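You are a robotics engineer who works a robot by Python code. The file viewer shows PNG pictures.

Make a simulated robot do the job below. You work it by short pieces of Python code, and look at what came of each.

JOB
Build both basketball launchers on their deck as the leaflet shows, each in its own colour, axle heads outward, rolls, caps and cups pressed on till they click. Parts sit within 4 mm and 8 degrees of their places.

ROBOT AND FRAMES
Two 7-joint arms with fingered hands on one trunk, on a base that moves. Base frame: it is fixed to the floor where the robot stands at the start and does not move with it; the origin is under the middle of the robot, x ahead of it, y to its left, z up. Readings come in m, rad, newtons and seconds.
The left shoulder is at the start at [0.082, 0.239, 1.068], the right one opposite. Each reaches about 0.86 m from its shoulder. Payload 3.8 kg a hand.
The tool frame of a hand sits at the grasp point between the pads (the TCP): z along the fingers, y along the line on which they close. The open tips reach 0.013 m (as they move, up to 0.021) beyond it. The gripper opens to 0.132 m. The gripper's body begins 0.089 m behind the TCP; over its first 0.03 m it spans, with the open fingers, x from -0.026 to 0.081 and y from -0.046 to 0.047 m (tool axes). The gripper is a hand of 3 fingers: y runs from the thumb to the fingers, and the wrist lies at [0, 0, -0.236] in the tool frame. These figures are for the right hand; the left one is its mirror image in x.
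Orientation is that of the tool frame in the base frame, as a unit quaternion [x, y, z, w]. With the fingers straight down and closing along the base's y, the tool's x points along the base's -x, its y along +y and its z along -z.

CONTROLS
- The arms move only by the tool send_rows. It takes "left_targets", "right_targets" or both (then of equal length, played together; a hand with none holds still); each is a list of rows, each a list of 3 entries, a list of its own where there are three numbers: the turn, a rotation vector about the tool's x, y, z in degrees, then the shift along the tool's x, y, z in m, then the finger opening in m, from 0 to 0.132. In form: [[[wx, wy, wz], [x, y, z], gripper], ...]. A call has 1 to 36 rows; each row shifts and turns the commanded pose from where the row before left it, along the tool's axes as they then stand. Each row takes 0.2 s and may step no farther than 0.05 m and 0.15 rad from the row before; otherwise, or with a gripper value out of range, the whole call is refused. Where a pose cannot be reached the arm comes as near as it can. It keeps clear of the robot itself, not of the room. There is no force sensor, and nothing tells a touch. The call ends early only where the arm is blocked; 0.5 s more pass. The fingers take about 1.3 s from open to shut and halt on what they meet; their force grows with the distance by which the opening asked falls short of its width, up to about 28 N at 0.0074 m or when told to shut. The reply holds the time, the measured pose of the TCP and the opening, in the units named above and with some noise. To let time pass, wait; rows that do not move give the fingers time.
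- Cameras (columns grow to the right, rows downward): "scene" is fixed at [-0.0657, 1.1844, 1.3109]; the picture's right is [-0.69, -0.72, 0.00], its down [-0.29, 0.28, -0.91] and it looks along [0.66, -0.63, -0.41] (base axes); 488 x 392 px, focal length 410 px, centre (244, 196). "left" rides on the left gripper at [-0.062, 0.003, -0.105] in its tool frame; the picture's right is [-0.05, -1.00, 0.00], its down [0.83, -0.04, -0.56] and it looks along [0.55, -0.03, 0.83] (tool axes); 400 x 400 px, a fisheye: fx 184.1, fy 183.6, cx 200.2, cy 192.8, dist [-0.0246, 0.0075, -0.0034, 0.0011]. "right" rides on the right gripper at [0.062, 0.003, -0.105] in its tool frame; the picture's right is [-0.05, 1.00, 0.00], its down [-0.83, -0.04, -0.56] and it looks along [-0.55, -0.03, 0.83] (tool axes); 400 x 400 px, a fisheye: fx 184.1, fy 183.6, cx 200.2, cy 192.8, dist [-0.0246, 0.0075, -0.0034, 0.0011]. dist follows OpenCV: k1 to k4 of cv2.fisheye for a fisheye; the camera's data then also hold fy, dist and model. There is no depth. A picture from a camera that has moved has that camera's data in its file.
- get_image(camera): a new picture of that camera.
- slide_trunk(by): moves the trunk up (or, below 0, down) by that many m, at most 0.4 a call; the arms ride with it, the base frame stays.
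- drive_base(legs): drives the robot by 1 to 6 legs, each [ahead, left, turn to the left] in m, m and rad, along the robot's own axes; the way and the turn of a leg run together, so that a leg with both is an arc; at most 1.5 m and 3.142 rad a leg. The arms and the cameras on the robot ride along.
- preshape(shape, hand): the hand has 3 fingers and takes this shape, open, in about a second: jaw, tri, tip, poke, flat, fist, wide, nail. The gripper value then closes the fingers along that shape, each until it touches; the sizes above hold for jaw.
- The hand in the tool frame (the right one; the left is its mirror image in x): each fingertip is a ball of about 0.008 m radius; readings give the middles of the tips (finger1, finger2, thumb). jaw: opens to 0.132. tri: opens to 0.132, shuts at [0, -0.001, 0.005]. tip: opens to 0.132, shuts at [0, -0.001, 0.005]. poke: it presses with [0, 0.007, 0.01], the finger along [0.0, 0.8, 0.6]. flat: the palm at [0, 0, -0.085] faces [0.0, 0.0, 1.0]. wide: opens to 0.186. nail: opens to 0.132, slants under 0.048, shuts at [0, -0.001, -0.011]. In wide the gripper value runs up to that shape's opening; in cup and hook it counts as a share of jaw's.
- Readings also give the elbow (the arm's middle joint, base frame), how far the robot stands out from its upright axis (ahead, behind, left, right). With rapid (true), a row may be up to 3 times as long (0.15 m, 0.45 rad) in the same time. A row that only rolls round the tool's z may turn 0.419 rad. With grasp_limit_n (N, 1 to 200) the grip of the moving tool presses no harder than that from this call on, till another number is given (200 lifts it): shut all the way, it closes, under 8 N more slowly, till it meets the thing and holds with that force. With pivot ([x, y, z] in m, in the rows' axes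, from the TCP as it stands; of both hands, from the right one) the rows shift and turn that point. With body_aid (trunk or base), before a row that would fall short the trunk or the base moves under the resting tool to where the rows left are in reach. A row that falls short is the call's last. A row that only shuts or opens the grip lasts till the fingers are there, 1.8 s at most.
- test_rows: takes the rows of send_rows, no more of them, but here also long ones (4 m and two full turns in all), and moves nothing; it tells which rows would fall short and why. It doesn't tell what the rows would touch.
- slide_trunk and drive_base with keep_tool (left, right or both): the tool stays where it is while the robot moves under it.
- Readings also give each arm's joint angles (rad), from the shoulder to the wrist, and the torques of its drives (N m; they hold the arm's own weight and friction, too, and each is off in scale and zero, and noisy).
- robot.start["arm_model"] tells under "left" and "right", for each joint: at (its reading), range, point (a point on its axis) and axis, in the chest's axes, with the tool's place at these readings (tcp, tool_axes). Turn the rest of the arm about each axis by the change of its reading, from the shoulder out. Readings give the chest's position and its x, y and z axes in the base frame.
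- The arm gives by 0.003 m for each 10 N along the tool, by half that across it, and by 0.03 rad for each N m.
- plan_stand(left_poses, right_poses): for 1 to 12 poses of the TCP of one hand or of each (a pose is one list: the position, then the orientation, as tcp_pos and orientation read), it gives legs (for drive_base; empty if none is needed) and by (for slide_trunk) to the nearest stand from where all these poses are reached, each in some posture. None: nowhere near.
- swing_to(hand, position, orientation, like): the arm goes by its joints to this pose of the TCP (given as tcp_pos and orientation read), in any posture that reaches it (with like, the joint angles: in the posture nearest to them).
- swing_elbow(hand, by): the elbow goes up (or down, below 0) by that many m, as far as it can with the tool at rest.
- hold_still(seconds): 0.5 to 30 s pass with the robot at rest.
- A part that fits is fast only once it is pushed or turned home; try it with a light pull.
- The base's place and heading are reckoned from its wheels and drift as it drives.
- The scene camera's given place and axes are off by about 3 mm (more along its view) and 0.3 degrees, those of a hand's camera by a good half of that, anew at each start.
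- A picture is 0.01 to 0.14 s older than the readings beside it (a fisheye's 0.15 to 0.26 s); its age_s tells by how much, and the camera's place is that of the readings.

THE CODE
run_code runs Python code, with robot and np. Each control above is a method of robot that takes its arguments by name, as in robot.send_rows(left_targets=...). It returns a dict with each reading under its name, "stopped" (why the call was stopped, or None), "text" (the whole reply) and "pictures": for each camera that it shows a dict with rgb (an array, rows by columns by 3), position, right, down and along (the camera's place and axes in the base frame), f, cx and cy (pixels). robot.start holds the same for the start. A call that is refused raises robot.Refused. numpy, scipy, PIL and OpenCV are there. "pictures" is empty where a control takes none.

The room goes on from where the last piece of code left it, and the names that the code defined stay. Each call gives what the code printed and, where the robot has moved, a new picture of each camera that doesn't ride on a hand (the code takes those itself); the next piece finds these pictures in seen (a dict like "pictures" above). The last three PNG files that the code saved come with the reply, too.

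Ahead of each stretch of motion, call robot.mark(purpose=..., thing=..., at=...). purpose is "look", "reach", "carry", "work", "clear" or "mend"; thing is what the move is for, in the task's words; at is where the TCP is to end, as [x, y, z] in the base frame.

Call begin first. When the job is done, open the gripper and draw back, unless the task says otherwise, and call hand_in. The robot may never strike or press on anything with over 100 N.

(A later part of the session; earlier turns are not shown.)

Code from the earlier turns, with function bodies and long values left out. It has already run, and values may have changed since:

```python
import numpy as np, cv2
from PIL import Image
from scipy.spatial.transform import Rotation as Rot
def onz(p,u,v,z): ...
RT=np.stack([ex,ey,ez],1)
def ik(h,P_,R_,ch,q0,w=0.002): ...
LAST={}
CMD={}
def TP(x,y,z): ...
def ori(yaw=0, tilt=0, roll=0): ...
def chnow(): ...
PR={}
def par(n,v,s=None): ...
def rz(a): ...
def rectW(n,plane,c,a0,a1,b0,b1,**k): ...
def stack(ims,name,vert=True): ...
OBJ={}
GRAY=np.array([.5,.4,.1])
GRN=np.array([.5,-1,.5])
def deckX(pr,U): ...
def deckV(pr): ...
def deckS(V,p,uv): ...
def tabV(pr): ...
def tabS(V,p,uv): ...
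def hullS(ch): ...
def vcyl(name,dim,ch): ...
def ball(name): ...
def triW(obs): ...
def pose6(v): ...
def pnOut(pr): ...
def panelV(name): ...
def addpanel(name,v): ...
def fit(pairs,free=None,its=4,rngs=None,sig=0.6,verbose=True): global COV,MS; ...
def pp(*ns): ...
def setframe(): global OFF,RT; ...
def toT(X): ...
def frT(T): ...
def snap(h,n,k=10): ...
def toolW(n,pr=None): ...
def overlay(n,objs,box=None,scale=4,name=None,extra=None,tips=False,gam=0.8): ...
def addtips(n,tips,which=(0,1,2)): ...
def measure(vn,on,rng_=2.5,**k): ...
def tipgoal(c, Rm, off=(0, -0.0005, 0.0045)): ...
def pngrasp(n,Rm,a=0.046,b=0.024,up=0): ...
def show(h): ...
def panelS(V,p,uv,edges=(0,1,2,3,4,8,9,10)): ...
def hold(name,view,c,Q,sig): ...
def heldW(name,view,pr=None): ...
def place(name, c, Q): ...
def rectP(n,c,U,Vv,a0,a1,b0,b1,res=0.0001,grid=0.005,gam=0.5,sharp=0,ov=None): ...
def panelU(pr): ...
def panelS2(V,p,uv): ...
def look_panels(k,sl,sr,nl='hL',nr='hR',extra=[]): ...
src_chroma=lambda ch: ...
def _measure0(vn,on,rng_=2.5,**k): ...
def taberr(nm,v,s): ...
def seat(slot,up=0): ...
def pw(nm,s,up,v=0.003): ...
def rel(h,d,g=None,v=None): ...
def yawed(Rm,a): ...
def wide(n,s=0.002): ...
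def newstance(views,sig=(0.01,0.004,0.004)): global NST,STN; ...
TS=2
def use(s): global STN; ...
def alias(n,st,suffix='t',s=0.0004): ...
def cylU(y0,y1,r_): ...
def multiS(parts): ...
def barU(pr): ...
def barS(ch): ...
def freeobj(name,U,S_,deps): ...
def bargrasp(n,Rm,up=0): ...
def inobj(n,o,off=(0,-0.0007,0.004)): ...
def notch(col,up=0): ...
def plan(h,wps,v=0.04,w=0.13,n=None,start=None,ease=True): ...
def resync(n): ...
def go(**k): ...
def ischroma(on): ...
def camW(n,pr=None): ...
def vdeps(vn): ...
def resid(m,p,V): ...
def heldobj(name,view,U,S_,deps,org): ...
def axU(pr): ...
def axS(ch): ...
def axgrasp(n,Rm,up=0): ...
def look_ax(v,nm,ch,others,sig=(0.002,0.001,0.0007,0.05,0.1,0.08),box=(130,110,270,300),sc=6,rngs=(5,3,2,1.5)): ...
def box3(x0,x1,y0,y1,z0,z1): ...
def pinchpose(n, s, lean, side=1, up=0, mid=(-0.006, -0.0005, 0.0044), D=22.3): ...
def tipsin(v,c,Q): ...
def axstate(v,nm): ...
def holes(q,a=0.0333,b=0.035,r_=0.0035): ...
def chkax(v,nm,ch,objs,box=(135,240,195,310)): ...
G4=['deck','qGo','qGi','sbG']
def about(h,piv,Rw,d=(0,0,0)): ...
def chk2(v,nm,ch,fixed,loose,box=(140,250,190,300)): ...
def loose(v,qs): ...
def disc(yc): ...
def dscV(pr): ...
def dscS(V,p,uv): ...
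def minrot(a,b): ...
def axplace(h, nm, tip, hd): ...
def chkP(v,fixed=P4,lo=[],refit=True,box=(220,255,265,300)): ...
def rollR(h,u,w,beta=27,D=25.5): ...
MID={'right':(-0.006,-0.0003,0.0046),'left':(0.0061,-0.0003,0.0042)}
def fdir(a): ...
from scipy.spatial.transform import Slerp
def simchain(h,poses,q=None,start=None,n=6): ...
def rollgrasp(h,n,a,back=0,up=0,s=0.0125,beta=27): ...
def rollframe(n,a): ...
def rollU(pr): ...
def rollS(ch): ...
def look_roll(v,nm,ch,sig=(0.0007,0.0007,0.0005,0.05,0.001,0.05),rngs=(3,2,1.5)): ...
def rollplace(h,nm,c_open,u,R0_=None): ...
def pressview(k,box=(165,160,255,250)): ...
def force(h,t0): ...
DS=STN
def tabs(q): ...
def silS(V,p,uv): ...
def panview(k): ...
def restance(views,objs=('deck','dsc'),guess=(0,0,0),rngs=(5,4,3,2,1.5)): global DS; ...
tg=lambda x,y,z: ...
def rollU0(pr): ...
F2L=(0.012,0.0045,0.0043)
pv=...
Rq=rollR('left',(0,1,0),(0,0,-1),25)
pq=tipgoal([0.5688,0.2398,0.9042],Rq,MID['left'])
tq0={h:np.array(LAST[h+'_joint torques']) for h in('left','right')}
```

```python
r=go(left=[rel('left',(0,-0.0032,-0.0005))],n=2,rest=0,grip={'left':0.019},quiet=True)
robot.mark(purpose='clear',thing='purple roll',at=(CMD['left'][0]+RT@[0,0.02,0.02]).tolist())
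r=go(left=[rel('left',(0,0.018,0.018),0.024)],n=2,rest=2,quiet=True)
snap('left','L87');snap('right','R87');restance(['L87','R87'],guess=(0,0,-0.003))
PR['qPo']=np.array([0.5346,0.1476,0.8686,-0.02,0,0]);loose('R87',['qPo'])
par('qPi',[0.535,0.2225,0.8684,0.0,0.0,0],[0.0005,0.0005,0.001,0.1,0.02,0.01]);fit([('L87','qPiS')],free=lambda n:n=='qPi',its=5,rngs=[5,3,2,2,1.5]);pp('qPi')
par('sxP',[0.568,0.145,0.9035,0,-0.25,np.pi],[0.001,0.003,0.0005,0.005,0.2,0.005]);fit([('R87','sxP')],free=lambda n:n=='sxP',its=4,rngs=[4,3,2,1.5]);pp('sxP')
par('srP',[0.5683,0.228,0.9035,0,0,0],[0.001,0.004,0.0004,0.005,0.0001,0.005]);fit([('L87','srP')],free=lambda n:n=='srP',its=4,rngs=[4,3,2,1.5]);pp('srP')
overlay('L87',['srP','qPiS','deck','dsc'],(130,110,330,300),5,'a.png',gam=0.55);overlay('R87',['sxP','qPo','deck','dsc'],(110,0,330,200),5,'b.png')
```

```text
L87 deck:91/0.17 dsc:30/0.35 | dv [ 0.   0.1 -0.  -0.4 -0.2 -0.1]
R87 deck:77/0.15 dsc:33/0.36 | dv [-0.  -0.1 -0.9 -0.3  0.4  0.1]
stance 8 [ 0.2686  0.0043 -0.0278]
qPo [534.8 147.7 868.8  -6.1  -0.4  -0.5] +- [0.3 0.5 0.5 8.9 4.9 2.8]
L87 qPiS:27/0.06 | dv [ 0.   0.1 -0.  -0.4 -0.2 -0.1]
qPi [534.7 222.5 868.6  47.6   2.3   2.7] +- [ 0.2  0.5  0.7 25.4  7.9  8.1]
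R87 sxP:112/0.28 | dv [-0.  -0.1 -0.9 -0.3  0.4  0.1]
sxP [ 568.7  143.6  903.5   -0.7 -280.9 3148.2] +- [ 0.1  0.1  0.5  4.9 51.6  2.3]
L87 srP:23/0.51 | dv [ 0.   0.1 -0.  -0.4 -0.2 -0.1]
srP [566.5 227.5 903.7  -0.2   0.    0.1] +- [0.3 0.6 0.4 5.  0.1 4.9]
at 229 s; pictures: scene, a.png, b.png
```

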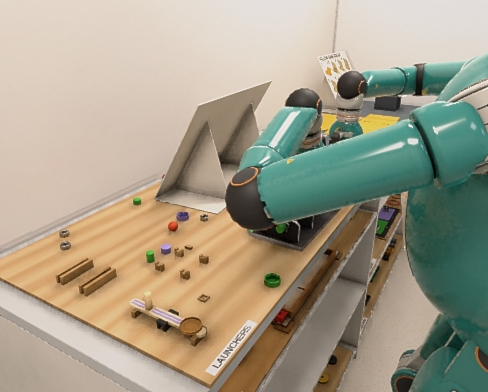

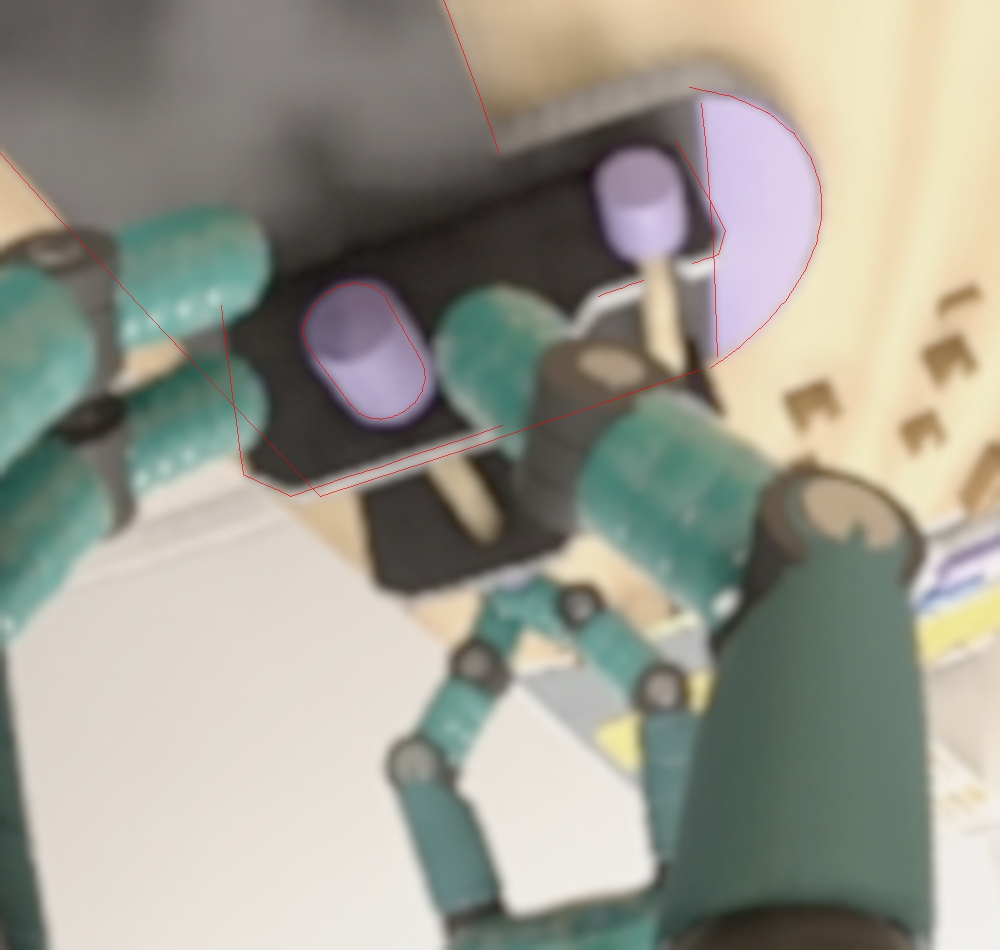

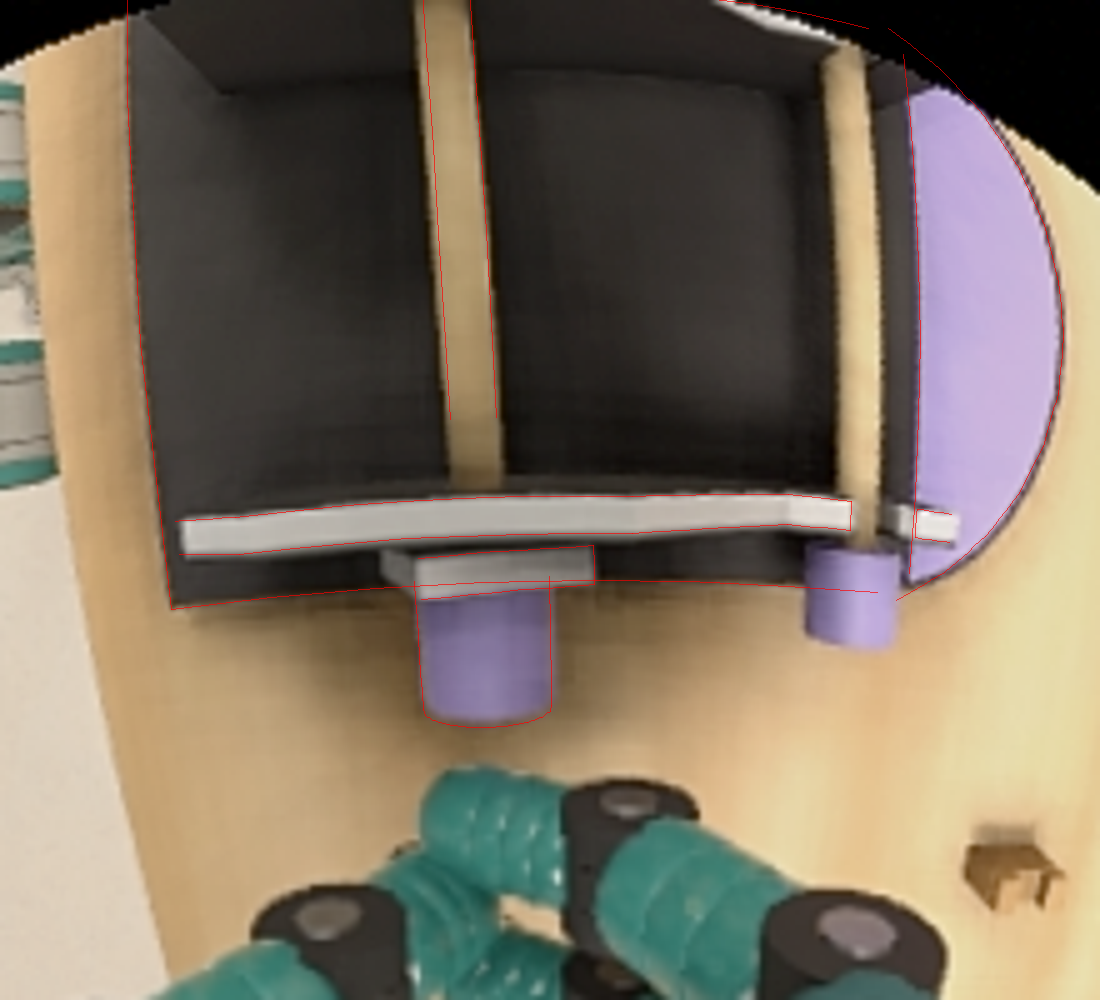

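```python
def handpts(g,shape=None):
    # rough sphere model of the three fingers (tool frame), opening g
    yt=g/2+0.0085;out=[]
    for x,s in((0.012,1),(-0.012,1),(0,-1)):
        k=min(1,yt/0.074)
        P=np.array([[x,s*yt,0.0045],[x,s*(yt+0.021-0.016*k),-0.011-0.008*k],[x,s*(0.053+0.019*k),-0.047-0.008*k],[x,s*0.035,-0.095]]);rr=[0.008,0.0098,0.012,0.013]
        for i in range(3):
            for t in np.linspace(0,1,6): out.append(np.r_[P[i]*(1-t)+P[i+1]*t,rr[i]*(1-t)+rr[i+1]*t])
    return np.array(out)
def dbox(P,b):
    lo,hi=np.array(b[::2]),np.array(b[1::2]);return np.linalg.norm(np.maximum(0,np.maximum(lo-P,P-hi)),axis=1)
def dcyl(P,c,r_,top):
    return np.hypot(np.maximum(0,np.linalg.norm(P[:,:2]-c,axis=1)-r_),np.maximum(0,P[:,2]-top))
def clear(p,Rm,g,obs):
    H=handpts(g);P=toT(p+H[:,:3]@Rm.T);return {k:round(float((f(P)-H[:,3]).min()*1000),1) for k,f in obs.items()}
use(TS)
c=camW('L56');print(onz(c,110+606/5,100+772/5,0.868),onz(c,110+525/5,100+545/5,0.872))
obs=dict(rest1=lambda P:dbox(P,(0.724,0.740,0.653,0.661,0,0.876)),rest0=lambda P:dbox(P,(0.724,0.740,0.591,0.599,0,0.876)),capP=lambda P:dcyl(P,PR['capP'],0.0097,0.8733),cr=lambda P:dbox(P,(0.665,0.681,0.648,0.657,0,0.876)),tab=lambda P:P[:,2]-0.8597)
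for b in(27,33):
    for a in(10,20,30,40,50,60,70,80,90):
        pg,Rg=rollgrasp('right','rollG',a,beta=b,s=0.013);q,e,an,el=ik('right',pg,Rg,chnow(),np.array([1.26,-0.16,-1.02,0.79,-2.4,0.6,-1.68]),w=0.001)
        print(b,a,clear(pg,Rg,0.020,obs),'ik %.4f'%e,np.round(q,2),np.round(el,2))
```

```text
[0.7306 0.6501 0.868 ] [0.7311 0.5931 0.872 ]
27 10 {'rest1': 1.1, 'rest0': 15.8, 'capP': 1.3, 'cr': 12.3, 'tab': 2.5} ik 0.0208 [ 1.57 -0.4  -1.57  0.59 -2.84  0.95 -0.32] [0.46 0.3  1.09]
27 20 {'rest1': -4.8, 'rest0': 21.3, 'capP': 2.5, 'cr': 4.2, 'tab': 2.5} ik 0.0059 [ 1.56 -0.4  -1.57  0.55 -2.86  0.83 -0.4 ] [0.46 0.3  1.09]
27 30 {'rest1': -10.2, 'rest0': 27.5, 'capP': 4.7, 'cr': -0.5, 'tab': 2.5} ik 0.0000 [ 1.56 -0.3  -1.62  0.68 -2.86  0.71 -0.43] [0.48 0.28 1.09]
27 40 {'rest1': -9.8, 'rest0': 34.0, 'capP': 8.2, 'cr': -2.5, 'tab': 2.5} ik 0.0000 [ 1.58 -0.18 -1.66  0.8  -2.86  0.55 -0.45] [0.5  0.25 1.1 ]
27 50 {'rest1': -6.1, 'rest0': 31.7, 'capP': 12.3, 'cr': 5.7, 'tab': 2.5} ik 0.0000 [ 1.21 -0.21 -0.94  0.81 -2.82  0.48 -1.52] [0.48 0.23 1.02]
27 60 {'rest1': -1.9, 'rest0': 22.9, 'capP': 17.1, 'cr': 18.8, 'tab': 2.5} ik 0.0000 [ 1.31 -0.14 -1.08  0.74 -2.21  0.33 -1.97] [0.5  0.22 1.04]
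27 70 {'rest1': 1.9, 'rest0': 12.4, 'capP': 21.7, 'cr': 30.6, 'tab': 2.5} ik 0.0000 [ 1.27 -0.25 -0.64  0.52 -1.81  0.53 -2.89] [0.48 0.24 1.04]
27 80 {'rest1': 5.0, 'rest0': 1.8, 'capP': 23.7, 'cr': 40.7, 'tab': 2.5} ik 0.0125 [ 1.33 -0.19 -0.79  0.53 -1.56  0.59 -3.  ] [0.49 0.23 1.05]
27 90 {'rest1': 7.5, 'rest0': -8.5, 'capP': 17.3, 'cr': 49.0, 'tab': 2.5} ik 0.0268 [ 1.33 -0.15 -0.81  0.59 -1.56  0.68 -3.  ] [0.5  0.22 1.06]
33 10 {'rest1': 1.1, 'rest0': 18.6, 'capP': 1.8, 'cr': 18.8, 'tab': 3.0} ik 0.0209 [ 1.63 -0.4  -1.57  0.56 -2.66  0.92 -0.41] [0.46 0.31 1.11]
33 20 {'rest1': -4.8, 'rest0': 24.1, 'capP': 3.5, 'cr': 10.3, 'tab': 3.0} ik 0.0070 [ 1.61 -0.4  -1.57  0.52 -2.65  0.8  -0.54] [0.46 0.31 1.1 ]
33 30 {'rest1': -9.8, 'rest0': 30.1, 'capP': 5.9, 'cr': 3.6, 'tab': 3.0} ik 0.0000 [ 1.48 -0.33 -1.28  0.61 -2.86  0.74 -0.81] [0.47 0.28 1.08]
33 40 {'rest1': -9.8, 'rest0': 36.4, 'capP': 9.5, 'cr': 1.5, 'tab': 3.0} ik 0.0000 [ 1.36 -0.25 -1.1   0.73 -2.86  0.66 -1.15] [0.48 0.25 1.05]
33 50 {'rest1': -6.0, 'rest0': 33.7, 'capP': 13.8, 'cr': 7.5, 'tab': 3.0} ik 0.0000 [ 1.32 -0.21 -1.01  0.75 -2.63  0.56 -1.56] [0.49 0.24 1.05]
33 60 {'rest1': -1.9, 'rest0': 23.6, 'capP': 18.3, 'cr': 19.4, 'tab': 3.0} ik 0.0000 [ 1.35 -0.18 -1.    0.68 -2.17  0.48 -2.06] [0.49 0.23 1.06]
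33 70 {'rest1': 2.0, 'rest0': 13.3, 'capP': 22.9, 'cr': 30.7, 'tab': 3.0} ik 0.0000 [ 1.36 -0.27 -0.67  0.44 -1.87  0.59 -2.78] [0.49 0.25 1.07]
33 80 {'rest1': 5.1, 'rest0': 3.1, 'capP': 23.7, 'cr': 40.6, 'tab': 3.0} ik 0.0110 [ 1.42 -0.23 -0.79  0.4  -1.56  0.65 -3.  ] [0.49 0.25 1.08]
33 90 {'rest1': 7.7, 'rest0': -5.4, 'capP': 17.5, 'cr': 48.8, 'tab': 3.0} ik 0.0253 [ 1.4  -0.18 -0.83  0.5  -1.56  0.73 -3.  ] [0.5  0.23 1.07]
at 229 s; pictures: none, as the robot has not moved
```

```python
ex=box3(0.724,0.740,0.647,0.655,0.8597,0.876)+box3(0.724,0.740,0.591,0.599,0.8597,0.876)
a=overlay('L57',['rollG','capP'],(160,200,260,300),6,extra=ex);b=overlay('L59',['rollG','capP'],(160,200,260,300),6,extra=ex)
Image.fromarray(np.hstack([a,b])).save('a.png')
a=overlay('L55',['rollG','capP'],(150,110,250,210),6,extra=ex);a.save('b.png')
```

```text
at 229 s; pictures: a.png, b.png
```

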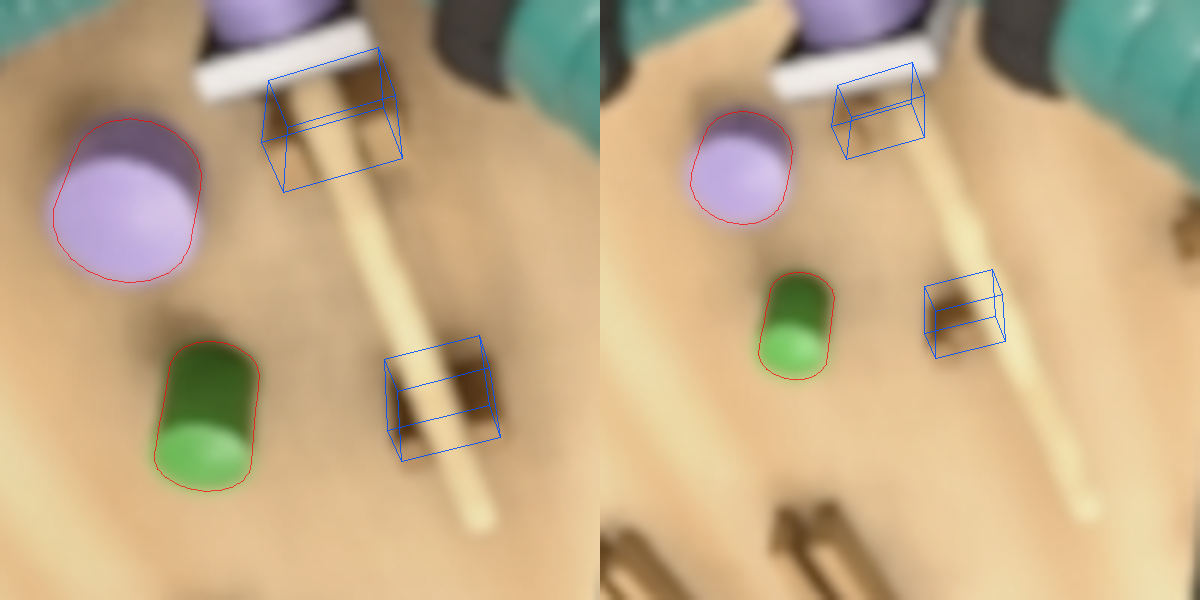

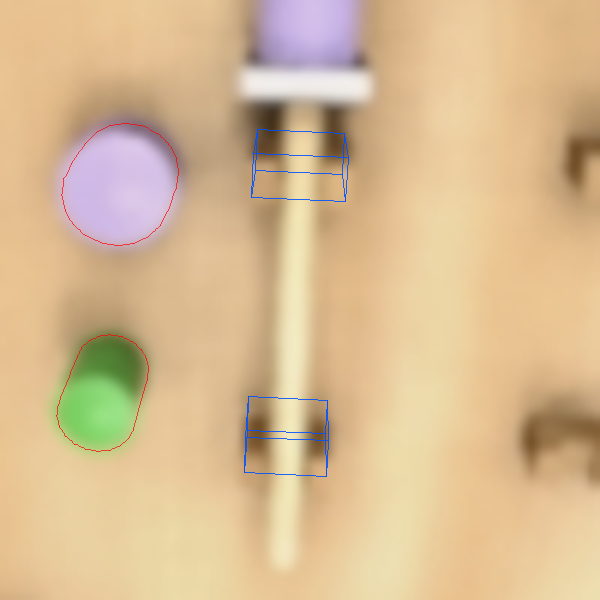

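```python
obs['rest1']=lambda P:dbox(P,(0.724,0.740,0.651,0.659,0,0.876))
resync('L87');resync('R87')
use(DS);WR0=[rel('right',(0,-0.008,0.03)),(TP(0.575,0.12,0.975),None,0.01)]
WL=[rel('left',(0,0.01,0.05),0.015),(TP(0.55,0.45,0.99),ori(90,0,-10),0.0),(TP(0.535,0.62,0.97),ori(90,0,-10),0.0)]
use(TS)
for a,b in((70,30),(72,30),(74,30),(72,27)):
    pg,Rg=rollgrasp('right','rollG',a,beta=b,s=0.013);ph,_=rollgrasp('right','rollG',a,beta=b,s=0.013,back=0.028,up=0.022)
    Rm_=Slerp([0,1],Rot.from_matrix(np.array([CMD['right'][1],Rg])))(0.7).as_matrix()
    WR=WR0+[(TP(0.70,0.42,0.985),Rm_,0.02),(ph,Rg,0.02),(pg,Rg,0.02)]
    print(a,b,clear(pg,Rg,0.02,obs));go(left=WL,right=WR,test=True)
```

```text
resync left [570.8 265.4 924.9] d [ 0.1 -0.7  0.3] [0.08 0.24 0.05]
resync right [563.2  95.3 908.1] d [1.9 0.2 0.7] [-0.18  0.02  0.17]
70 30 {'rest1': 0.3, 'rest0': 12.8, 'capP': 22.3, 'cr': 30.6, 'tab': 2.9}
20 rows: ['every row is in reach']
72 30 {'rest1': 0.9, 'rest0': 10.7, 'capP': 23.2, 'cr': 32.7, 'tab': 2.9}
20 rows: ['every row is in reach']
74 30 {'rest1': 1.5, 'rest0': 8.6, 'capP': 24.2, 'cr': 34.7, 'tab': 2.9}
20 rows: ['right hand would fall short: row 18 (row 18: joint 7 at its end (1 is at the shoulder); short by 0.004 m and 0.0 rad; the last pose is in reach with the trunk moved by -0.05 m; with body_aid the robot looks for a place from which the rows are in reach)']
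72 27 {'rest1': 0.8, 'rest0': 10.3, 'capP': 22.7, 'cr': 32.7, 'tab': 2.5}
20 rows: ['every row is in reach']
at 229 s; pictures: scene
```

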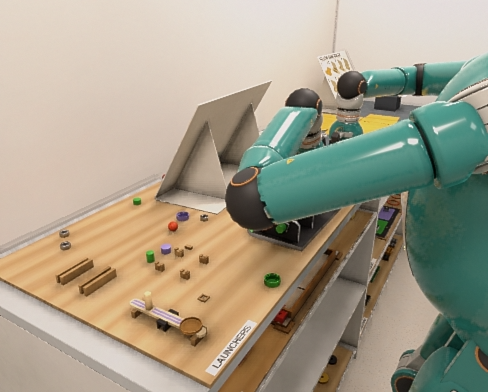

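```python
FA,BE=71,29
pg,Rg=rollgrasp('right','rollG',FA,beta=BE,s=0.013);ph,_=rollgrasp('right','rollG',FA,beta=BE,s=0.013,back=0.024,up=0.018)
Rm_=Slerp([0,1],Rot.from_matrix(np.array([CMD['right'][1],Rg])))(0.7).as_matrix()
WR=WR0+[(TP(0.70,0.42,0.985),Rm_,0.02),(ph+[0,0,0.02]-RT@fdir(FA)*0.03,Rg,0.02),(ph,Rg,0.02,0.02)]
WL[-1]=(WL[-1][0]+RT@[0,-0.02,0],)+WL[-1][1:]
if go(left=WL,right=WR,test=True):
    robot.mark(purpose='reach',thing='green roll',at=pg.tolist())
    r=go(left=WL,right=WR,rest=3)
    snap('right','R88');fit([('R88',x) for x in('rollG','capP','ball1','tab')],free=lambda n:n=='v_R88',its=3,rngs=[4,3,1.5])
    ex=box3(0.724,0.740,0.651,0.659,0.8597,0.876)
    overlay('R88',['rollG','capP','ball1','tab'],(60,40,340,320),4,'a.png',tips=True,extra=ex)
    use(DS);snap('left','L88');overlay('L88',G4+['sxG','dsc'],(60,60,340,340),4,'b.png');use(TS)
```

```text
21 rows: ['every row is in reach']
left t 233.3 at [542.6 606.9 969.5] err [ 1.2 -1.6 -0.5] rot [-0.3   0.07 -0.22] grip 0.0 
    q [0.707, 1.518, -0.436, 2.255, -1.41, 1.504, 0.901] tq [9.1, 8.23, 5.55, -0.27, 0.15, -0.11, 0.02] 
    tips [[-11.9, 3.7, 5.6], [11.9, 4.2, 4.0], [0.0, -6.1, 3.2]]
right t 233.3 at [756.9 619.7 896.7] err [-0.6  1.5 -1. ] rot [-0.08  0.01  0.1 ] grip 0.0188 
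    q [1.283, -0.061, -0.937, 0.808, -1.801, 0.524, -2.545] tq [16.5, 1.1, 3.61, 4.63, 0.27, -0.69, -0.02] 
    tips [[11.7, 17.8, 6.4], [-11.5, 18.4, 5.4], [0.5, -19.5, 3.9]]
R88 rollG:30/0.32 capP:24/1.09 ball1:9/0.35 tab:50/0.11 | dv [-1.3  0.9 -0.4  1.8  0.7  0.8]
at 233 s; pictures: scene, a.png, b.png
```

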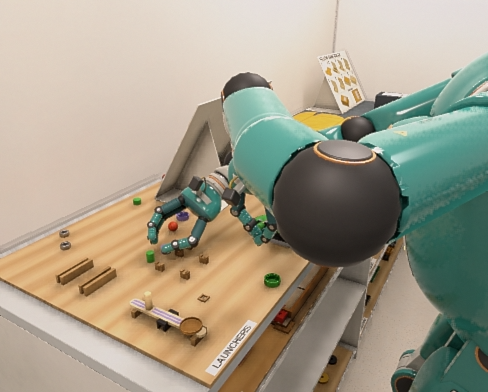

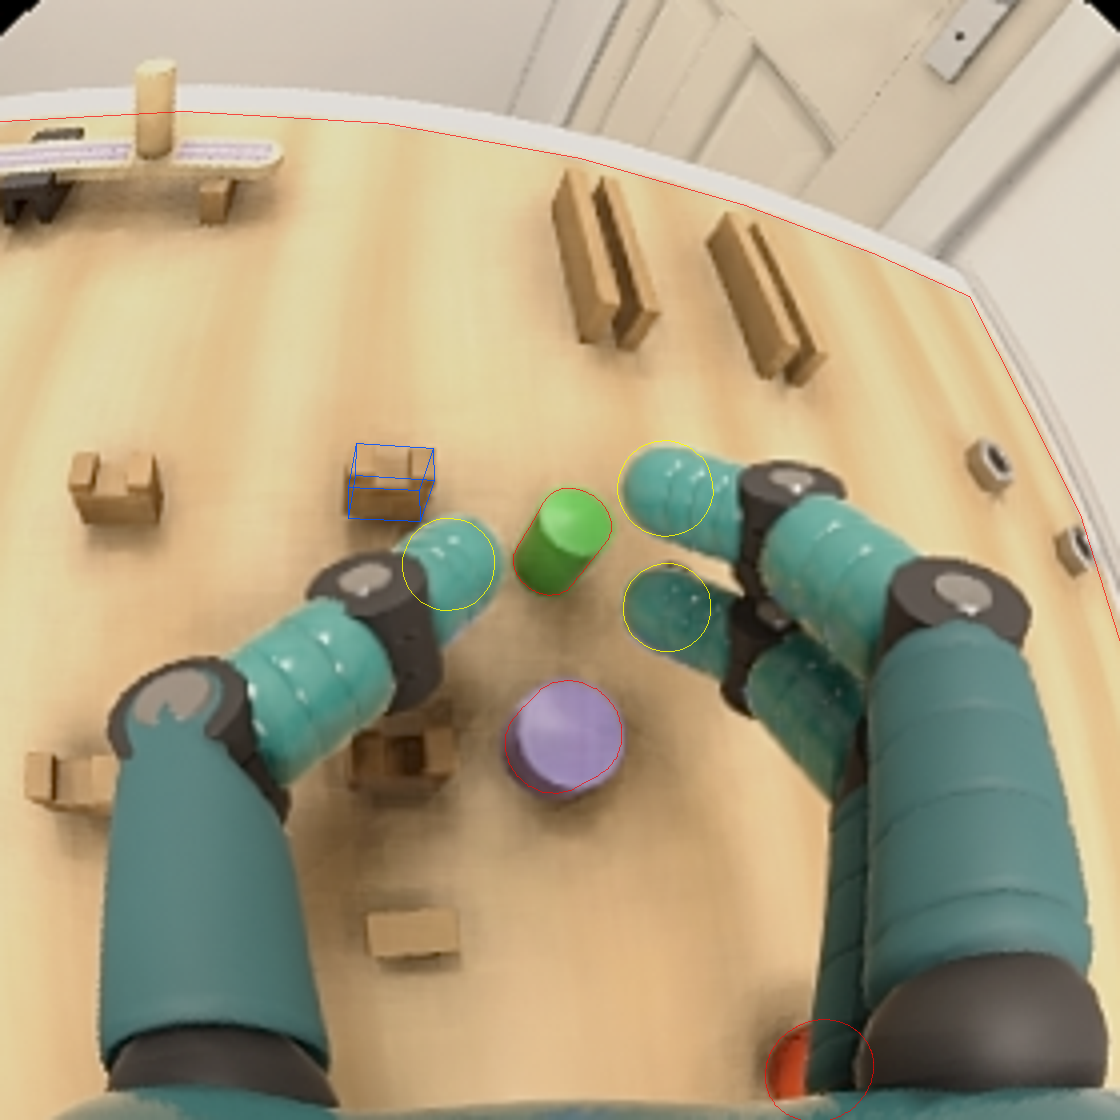

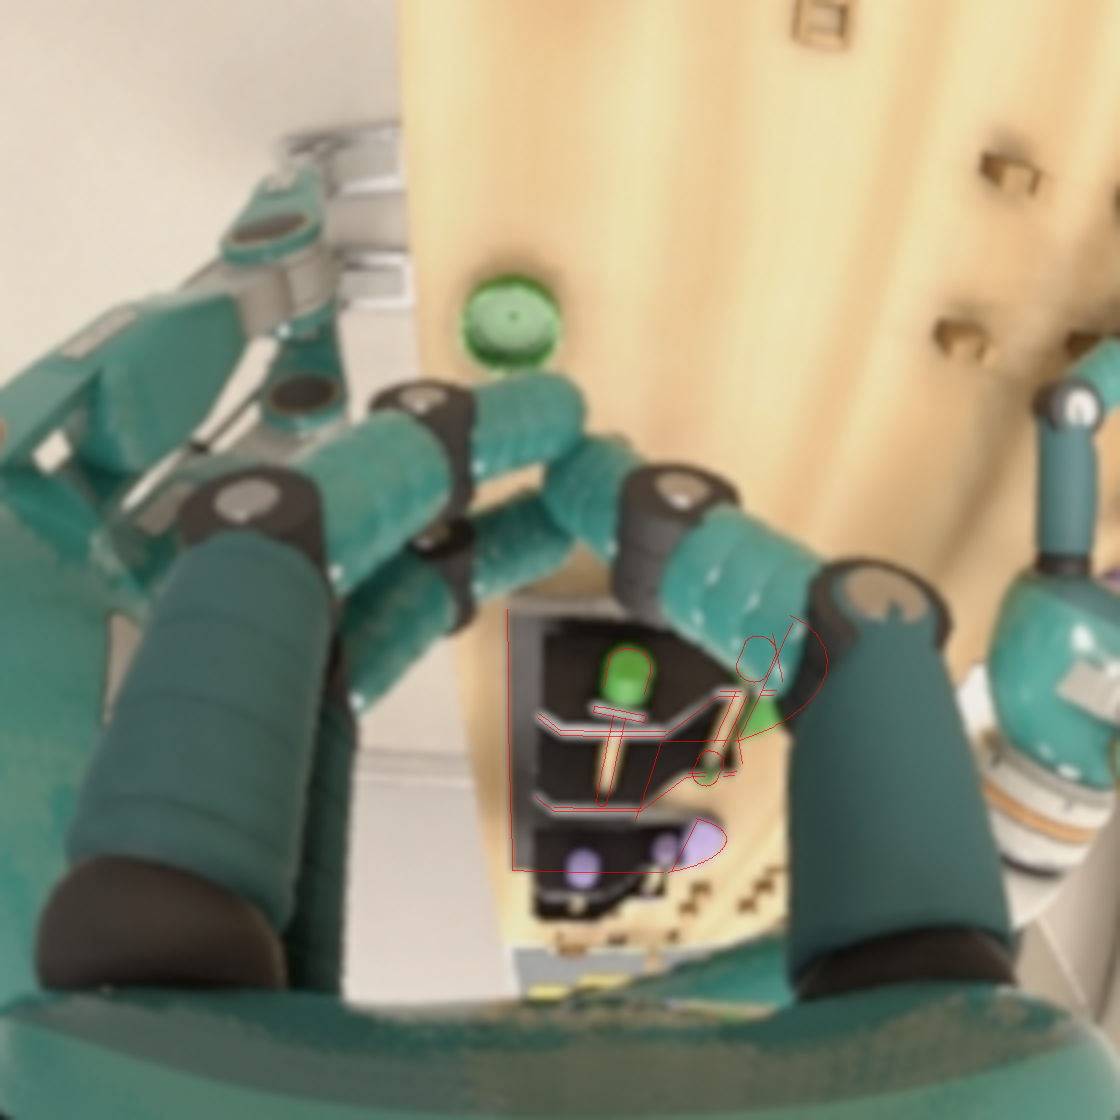

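```python
par('rollG',PR['rollG'],0.0007);fit([('R88',x) for x in('rollG','tab')],free=lambda n:n in('v_R88','rollG'),its=2,rngs=[2,1.5]);pp('rollG');resync('R88')
pg,Rg=rollgrasp('right','rollG',FA,beta=BE,s=0.013)
r=go(right=[(pg,Rg,0.02)],v=0.008,rest=2)
snap('right','R89');fit([('R89',x) for x in('rollG','tab')],free=lambda n:n=='v_R89',its=3,rngs=[4,3,1.5])
T=tipsin('R89',*rollframe('rollG',FA));m=(T[1]+T[2])/2;print(T.tolist(),m)
overlay('R89',['rollG','capP'],(110,110,290,290),6,'a.png',tips=True,extra=ex)
```

```text
R88 rollG:30/0.32 tab:50/0.14 | dv [-0.7  0.4  0.1  1.2  1.   0.4]
rollG [768.6 641.1] +- [0.4 0.4]
resync right [756.7 620.3 895.9] d [-0.7  2.  -1.9] [0.04 0.05 0.08]
right t 235.1 at [764.4 639.9 880.9] err [-1.6 -0.7  1.2] rot [-0.08  0.01  0.1 ] grip 0.0178 
    q [1.342, -0.211, -0.831, 0.503, -1.625, 0.51, -2.859] tq [16.24, -1.06, 2.23, 4.74, 0.35, -0.49, -0.09] 
    tips [[11.7, 17.8, 6.4], [-11.5, 18.4, 5.4], [0.2, -18.3, 4.2]]
R89 rollG:32/0.55 tab:46/0.08 | dv [-0.5  0.6 -0.4  0.7  1.2  0.2]
[[12.3, -7.2, 33.3], [1.4, -17.8, 15.7], [-2.3, 20.4, 11.7]] [-0.45  1.3  13.7 ]
at 235 s; pictures: scene, a.png
```

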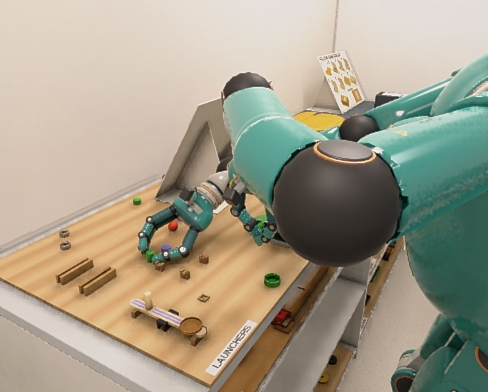

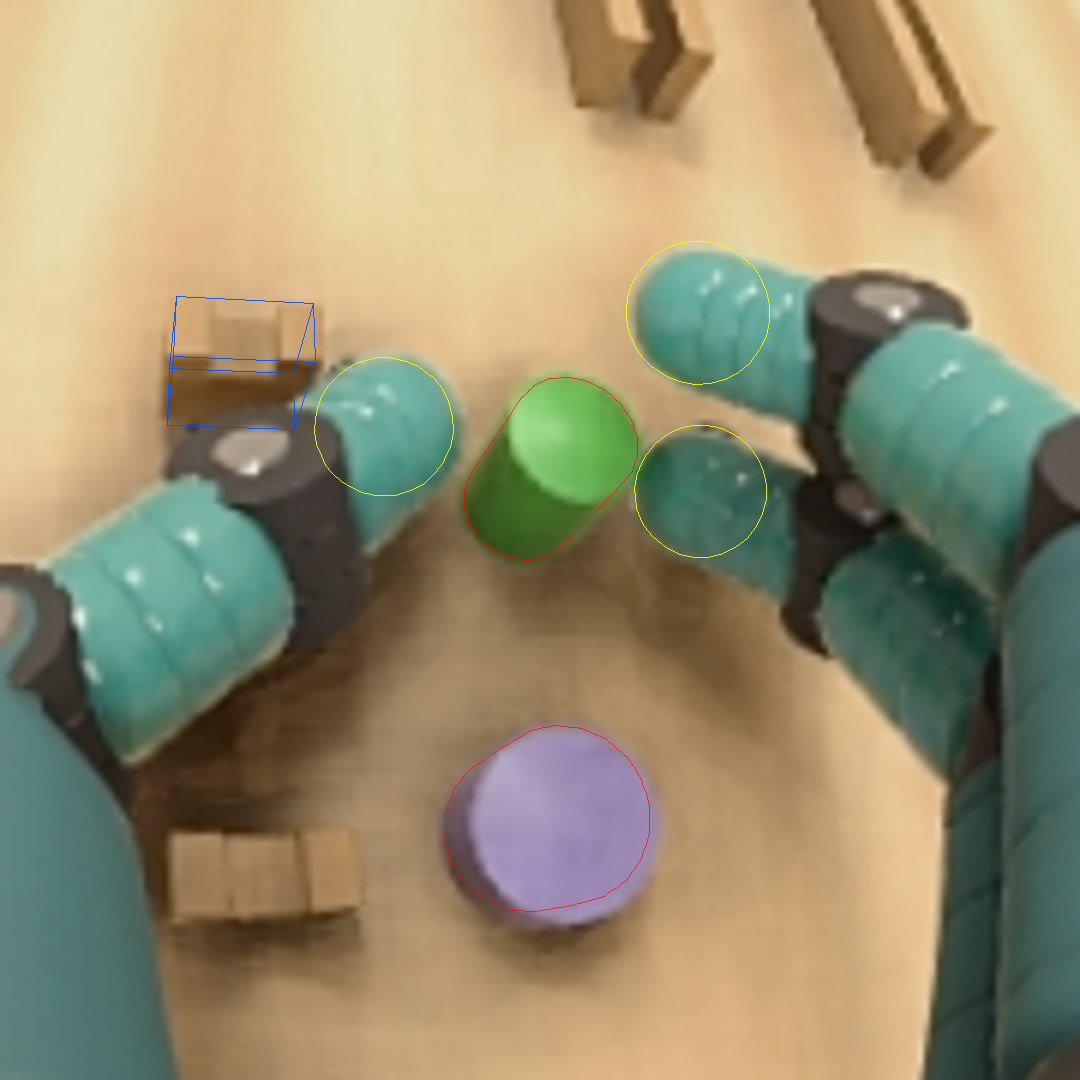

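```python
f=fdir(FA);l=np.cross([0,0,1],f)
r=go(right=[rel('right',0.0004*f-0.0009*l+[0,0,-0.0005])],n=1,rest=1,quiet=True)
r=go(grip={'right':0.006},grasp_limit_n=6,rest=3)
snap('right','R90');fit([('R90',x) for x in('tab',)],free=lambda n:n=='v_R90',its=3,rngs=[3,2,1.5]);PR['v_R90'][:]=PR['v_R89']
Q=np.stack([l,[0,0,1],f],1)
hold('hrG','R90',np.r_[PR['rollG'],PR['zt']+0.0125],Q,0.001)
o=look_roll('R90','hrG',GRN)
overlay('R90',[o],(160,140,250,230),10,'a.png',tips=True)
```

```text
right t 237.3 at [766.4 640.  880.6] err [-0.5 -0.7  1.4] rot [-0.08  0.01  0.1 ] grip 0.0083 
    q [1.349, -0.222, -0.815, 0.475, -1.607, 0.513, -2.892] tq [16.79, -0.15, 2.31, 4.61, 0.37, -0.63, -0.11] 
    tips [[11.8, 6.7, 3.8], [-12.6, 13.1, 6.6], [-0.3, -13.2, 3.9]]
R90 tab:46/0.14 | dv [-0.3  0.2  0.1  0.7  1.   0.2]
R90 hrG@R90:22/0.15 | dv [-0.5  0.6 -0.4  0.7  1.2  0.2]
hrG [-6.5  0.5  4.8 38.   0.  38.6] +- [ 0.3  0.2  0.4 27.7  1.  25.8]
open end [768.2 640.2 859.5] u [0.049 0.023 0.999] tips [[2.9, 17.5, 7.8], [-14.0, -0.3, 1.6], [15.0, -0.4, -0.9]]
at 237 s; pictures: scene, a.png
```

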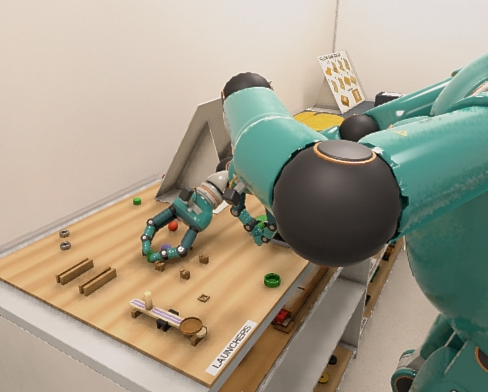

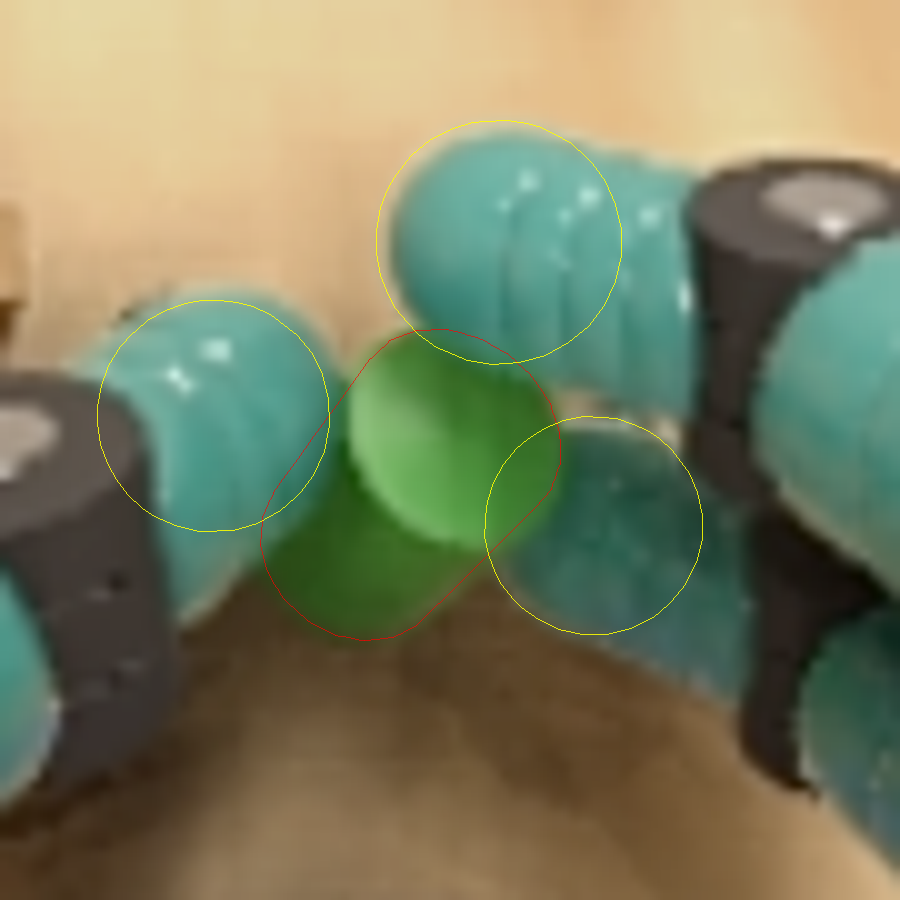

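```python
resync('R90');W0=rel('right',-0.006*f+[0,0,0.03]);W1p=TP(0.715,0.46,0.975);use(DS)
PR['hrG'][3:]*=0.6
fit([('L88',x) for x in('deck','dsc')],free=lambda n:n=='v_L88',its=3,rngs=[3,2,1.5]);resync('L88')
pg,Rg=rollplace('right','hrG',[0.5678,0.3405-0.010,0.9035],(0,-1,0),rollR('right',(0,-1,0),(0,0,-1),BE))
sl=Slerp([0,1],Rot.from_matrix(np.array([CMD['right'][1],Rg])))
print(np.degrees(Rot.from_matrix(CMD['right'][1].T@Rg).as_rotvec()),toT(pg))
WA=[W0,(W1p,sl(0.35).as_matrix(),None),(TP(0.62,0.335,0.97),sl(0.8).as_matrix(),None)]
WB=[(TP(0.575,0.308,0.945),Rg,None),(pg,Rg,None,0.014)]
Rb=ori(90,0,-10);pb=tipgoal([0.5678,0.458+0.0073+0.008,0.9037],Rb,F2L)
WLb=[(pb+RT@[0,0.03,0.03],Rb,None),(pb,Rb,None,0.014)]
simchain('right',[w[:2] for w in WA+WB])
go(right=WA+WB,test=True)
```

```text
resync right [765.3 640.2 879.2] d [-1.6 -0.5 -0. ] [0.01 0.04 0.07]
L88 deck:47/0.19 dsc:14/0.20 | dv [ 0.2  0.  -0.1  0.2 -0.2  1. ]
resync left [536.3 599.  969.1] d [ 0.9 -1.  -0.9] [-0.25  0.02 -0.14]
[-34.474  -37.7758 158.4197] [0.5712 0.3108 0.9051]
Traceback (most recent call last):
  File "code155", line 11, in <module>
    simchain('right',[w[:2] for w in WA+WB])
    ~~~~~~~~^^^^^^^^^^^^^^^^^^^^^^^^^^^^^^^^
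  File "code118", line 5, in simchain
    sl=Slerp([0,1],Rot.from_matrix(np.array([R0_,R1])));worst=0
                                   ~~~~~~~~^^^^^^^^^^
ValueError: setting an array element with a sequence. The requested array has an inhomogeneous shape after 1 dimensions. The detected shape was (2,) + inhomogeneous part.
at 237 s; pictures: none, as the robot has not moved
```

```python
WA[0]=(W0[0],CMD['right'][1],None)
simchain('right',[w[:2] for w in WA+WB])
if go(right=WA+WB,test=True,w=0.145):
    robot.mark(purpose='carry',thing='green roll',at=(pg+RT@[0,0.024,0]).tolist())
    r=go(right=WA,rest=0,w=0.145,quiet=True)
    if not r['stopped']:
        r=go(right=WB,left=WLb,rest=3,v=0.03)
        snap('right','R91');snap('left','L91')
        for v in('R91','L91'): fit([(v,x) for x in('deck','dsc')],free=lambda n:n=='v_'+v,its=4,rngs=[4,3,2,1.5])
        o=heldobj('hrG','R91',rollU,rollS(GRN),['droll'],np.zeros(3))
        overlay('R91',G4+['dsc','sxG',o],(90,120,290,320),5,'a.png');overlay('L91',G4+['dsc','sxG'],(110,120,310,320),5,'b.png',tips=True)
```

```text
right [0.757 0.631 0.909] q [ 1.34 -0.12 -0.9   0.7  -1.74  0.53 -2.62] worst 0.0000 elbow [0.51 0.2  1.06] turn 0
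right [0.712 0.455 0.975] q [ 1.01  0.2  -0.63  1.72 -2.46  1.31 -1.04] worst 0.0002 elbow [0.5  0.07 0.99] turn 58
right [0.62  0.335 0.97 ] q [ 0.87  0.16 -0.36  2.02 -2.34  2.01  0.13] worst 0.0000 elbow [0.47 0.07 0.95] turn 75
right [0.575 0.308 0.945] q [ 0.79  0.26 -0.36  2.08 -2.11  2.01  0.73] worst 0.0000 elbow [0.45 0.03 0.94] turn 33
right [0.571 0.311 0.905] q [ 0.71  0.27 -0.42  2.06 -2.18  1.92  0.67] worst 0.0000 elbow [0.43 0.02 0.92] turn 0
28 rows: ['every row is in reach']
left t 243.9 at [570.8 485.1 905.9] err [-1.5 -0.7  0. ] rot [ 0.06 -0.23 -0.19] grip 0.0 
    q [0.934, 1.063, -0.744, 2.183, -1.735, 1.604, 1.182] tq [11.61, 6.72, 5.83, 1.16, 0.12, -0.14, -0.01] 
    tips [[-11.9, 3.7, 5.6], [11.9, 4.2, 4.0], [0.0, -6.1, 3.2]]
right t 243.9 at [571.2 310.  906. ] err [ 0.  -0.9  0.9] rot [-0.12  0.02 -0.18] grip 0.0083 
    q [0.853, 0.531, -0.641, 2.073, -1.981, 1.642, 0.838] tq [12.85, 2.69, 4.13, 3.77, 0.25, -0.47, -0.01] 
    tips [[11.8, 6.7, 3.8], [-12.4, 11.6, 5.6], [-0.3, -13.2, 3.9]]
R91 deck:81/0.10 dsc:30/0.29 | dv [-0.1  1.4 -0.5  0.  -0.2  0.7]
L91 deck:30/0.12 dsc:18/0.22 | dv [ 0.7  0.3 -0.3  0.7 -0.5  0.8]
at 244 s; pictures: scene, a.png, b.png
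```

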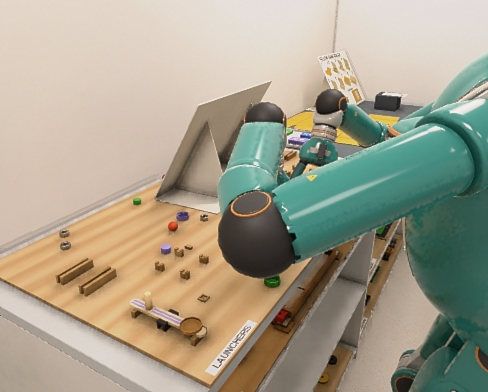

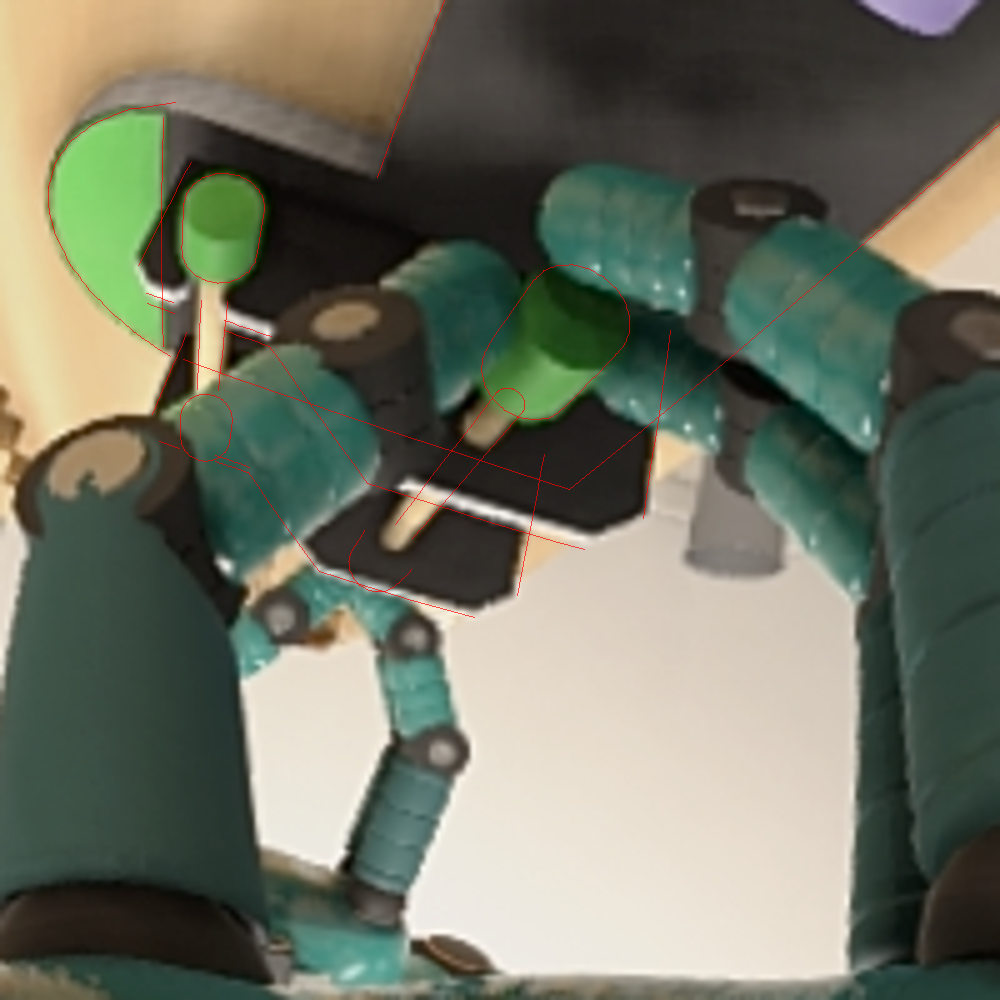

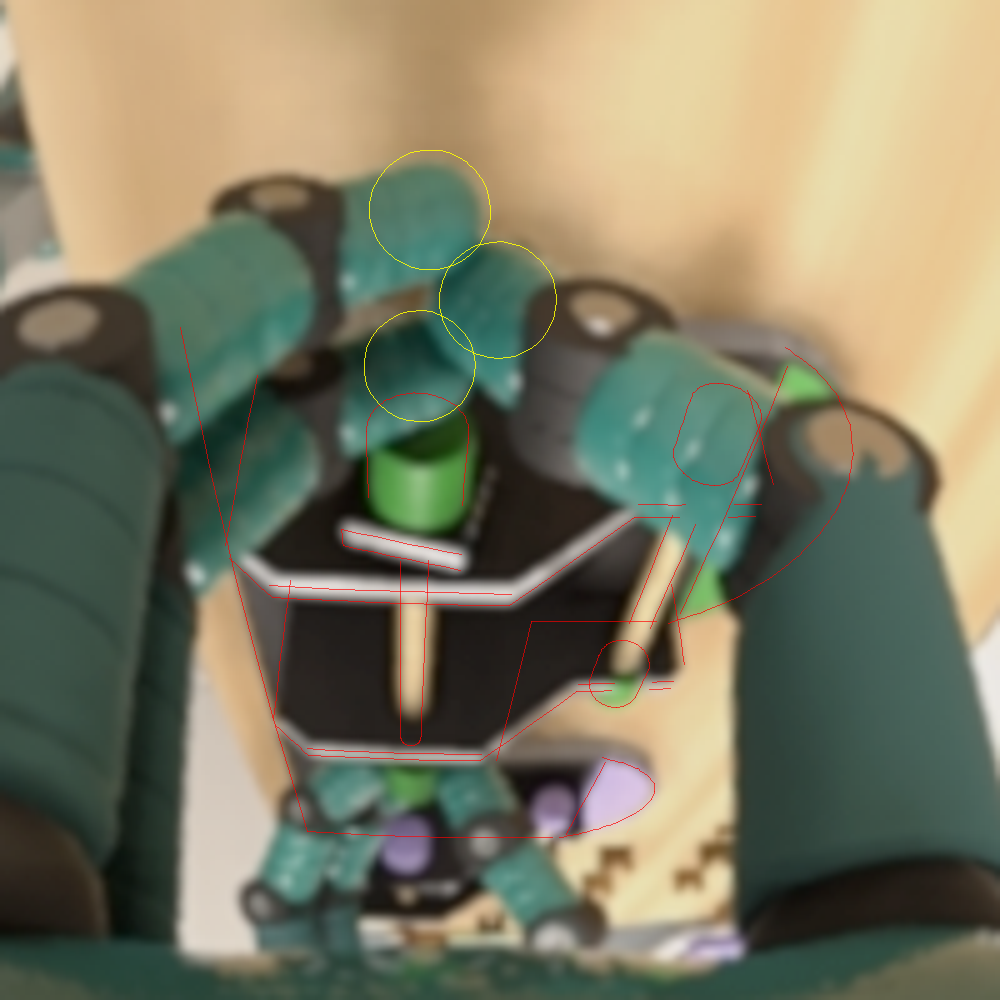

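```python
loose('L91',['qGo'])
OBJ['qGiS']=(OBJ['qGi'][0],OBJ['qGi'][1],lambda V,p,uv:[(12+e,12+(e+1)%12,36+e,GRAY) for e in (0,1,2,3,4,8,9,10)])
par('qGi',[0.5349,0.3577,0.8684,0,0,0],[0.0005,0.0005,0.0005,0.1,0.01,0.01]);fit([('R91','qGiS'),('L91','qGi')],free=lambda n:n=='qGi',its=4,rngs=[3,2,2,1.5]);pp('qGi')
par('sxG',[0.568,0.438,0.9033,0,-0.2,0],[0.001,0.003,0.0005,0.005,0.2,0.01]);fit([('L91','sxG')],free=lambda n:n=='sxG',its=4,rngs=[3,3,2,1.5]);pp('sxG')
o=look_roll('R91','hrG',GRN,sig=(0.0004,0.0004,0.0003,0.03,0.001,0.03))
print(holes('qGi')[1].mean(0),tipsin('L91',*pose6(PR['sxG'])).tolist())
overlay('R91',['qGiS','sxG',o],(160,160,250,250),11,'a.png',extra=holes('qGi')[1:],gam=0.7)
overlay('L91',['qGi','sxG',o],(165,235,225,295),14,'b.png',gam=0.7)
```

```text
qGo [534.6 432.9 868.7 -17.5   1.5   2.6] +- [ 0.3  0.7  0.4 18.5  4.6  8.5]
R91 qGiS:39/0.05 | dv [-0.1  1.4 -0.5  0.  -0.2  0.7]
L91 qGi:31/0.34 | dv [ 0.7  0.3 -0.3  0.7 -0.5  0.8]
qGi [535.3 357.6 868.4  14.6   0.8  -0.4] +- [ 0.1  0.5  0.3 15.1  4.2  5.9]
L91 sxG:44/0.43 | dv [ 0.7  0.3 -0.3  0.7 -0.5  0.8]
sxG [ 568.   438.5  903.4   -0.7 -323.2   -1.4] +- [ 0.2  0.8  0.5  5.  44.2  4.4]
R91 hrG@R91:12/0.25 | dv [-0.1  1.4 -0.5  0.  -0.2  0.7]
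hrG [-6.7  0.3  4.7 34.2  0.  27.8] +- [ 0.3  0.3  0.3 25.5  1.  25. ]
open end [568.2 331.4 903.9] u [-0.008 -1.    -0.008] tips [[2.7, 17.7, 8.0], [-12.7, -0.3, 0.7], [14.9, -0.1, -0.7]]
[0.5687 0.3551 0.9033] [[-2.0, 57.7, -4.7], [-0.8, 34.5, 0.8], [8.6, 46.3, -3.6]]
at 244 s; pictures: a.png, b.png
```

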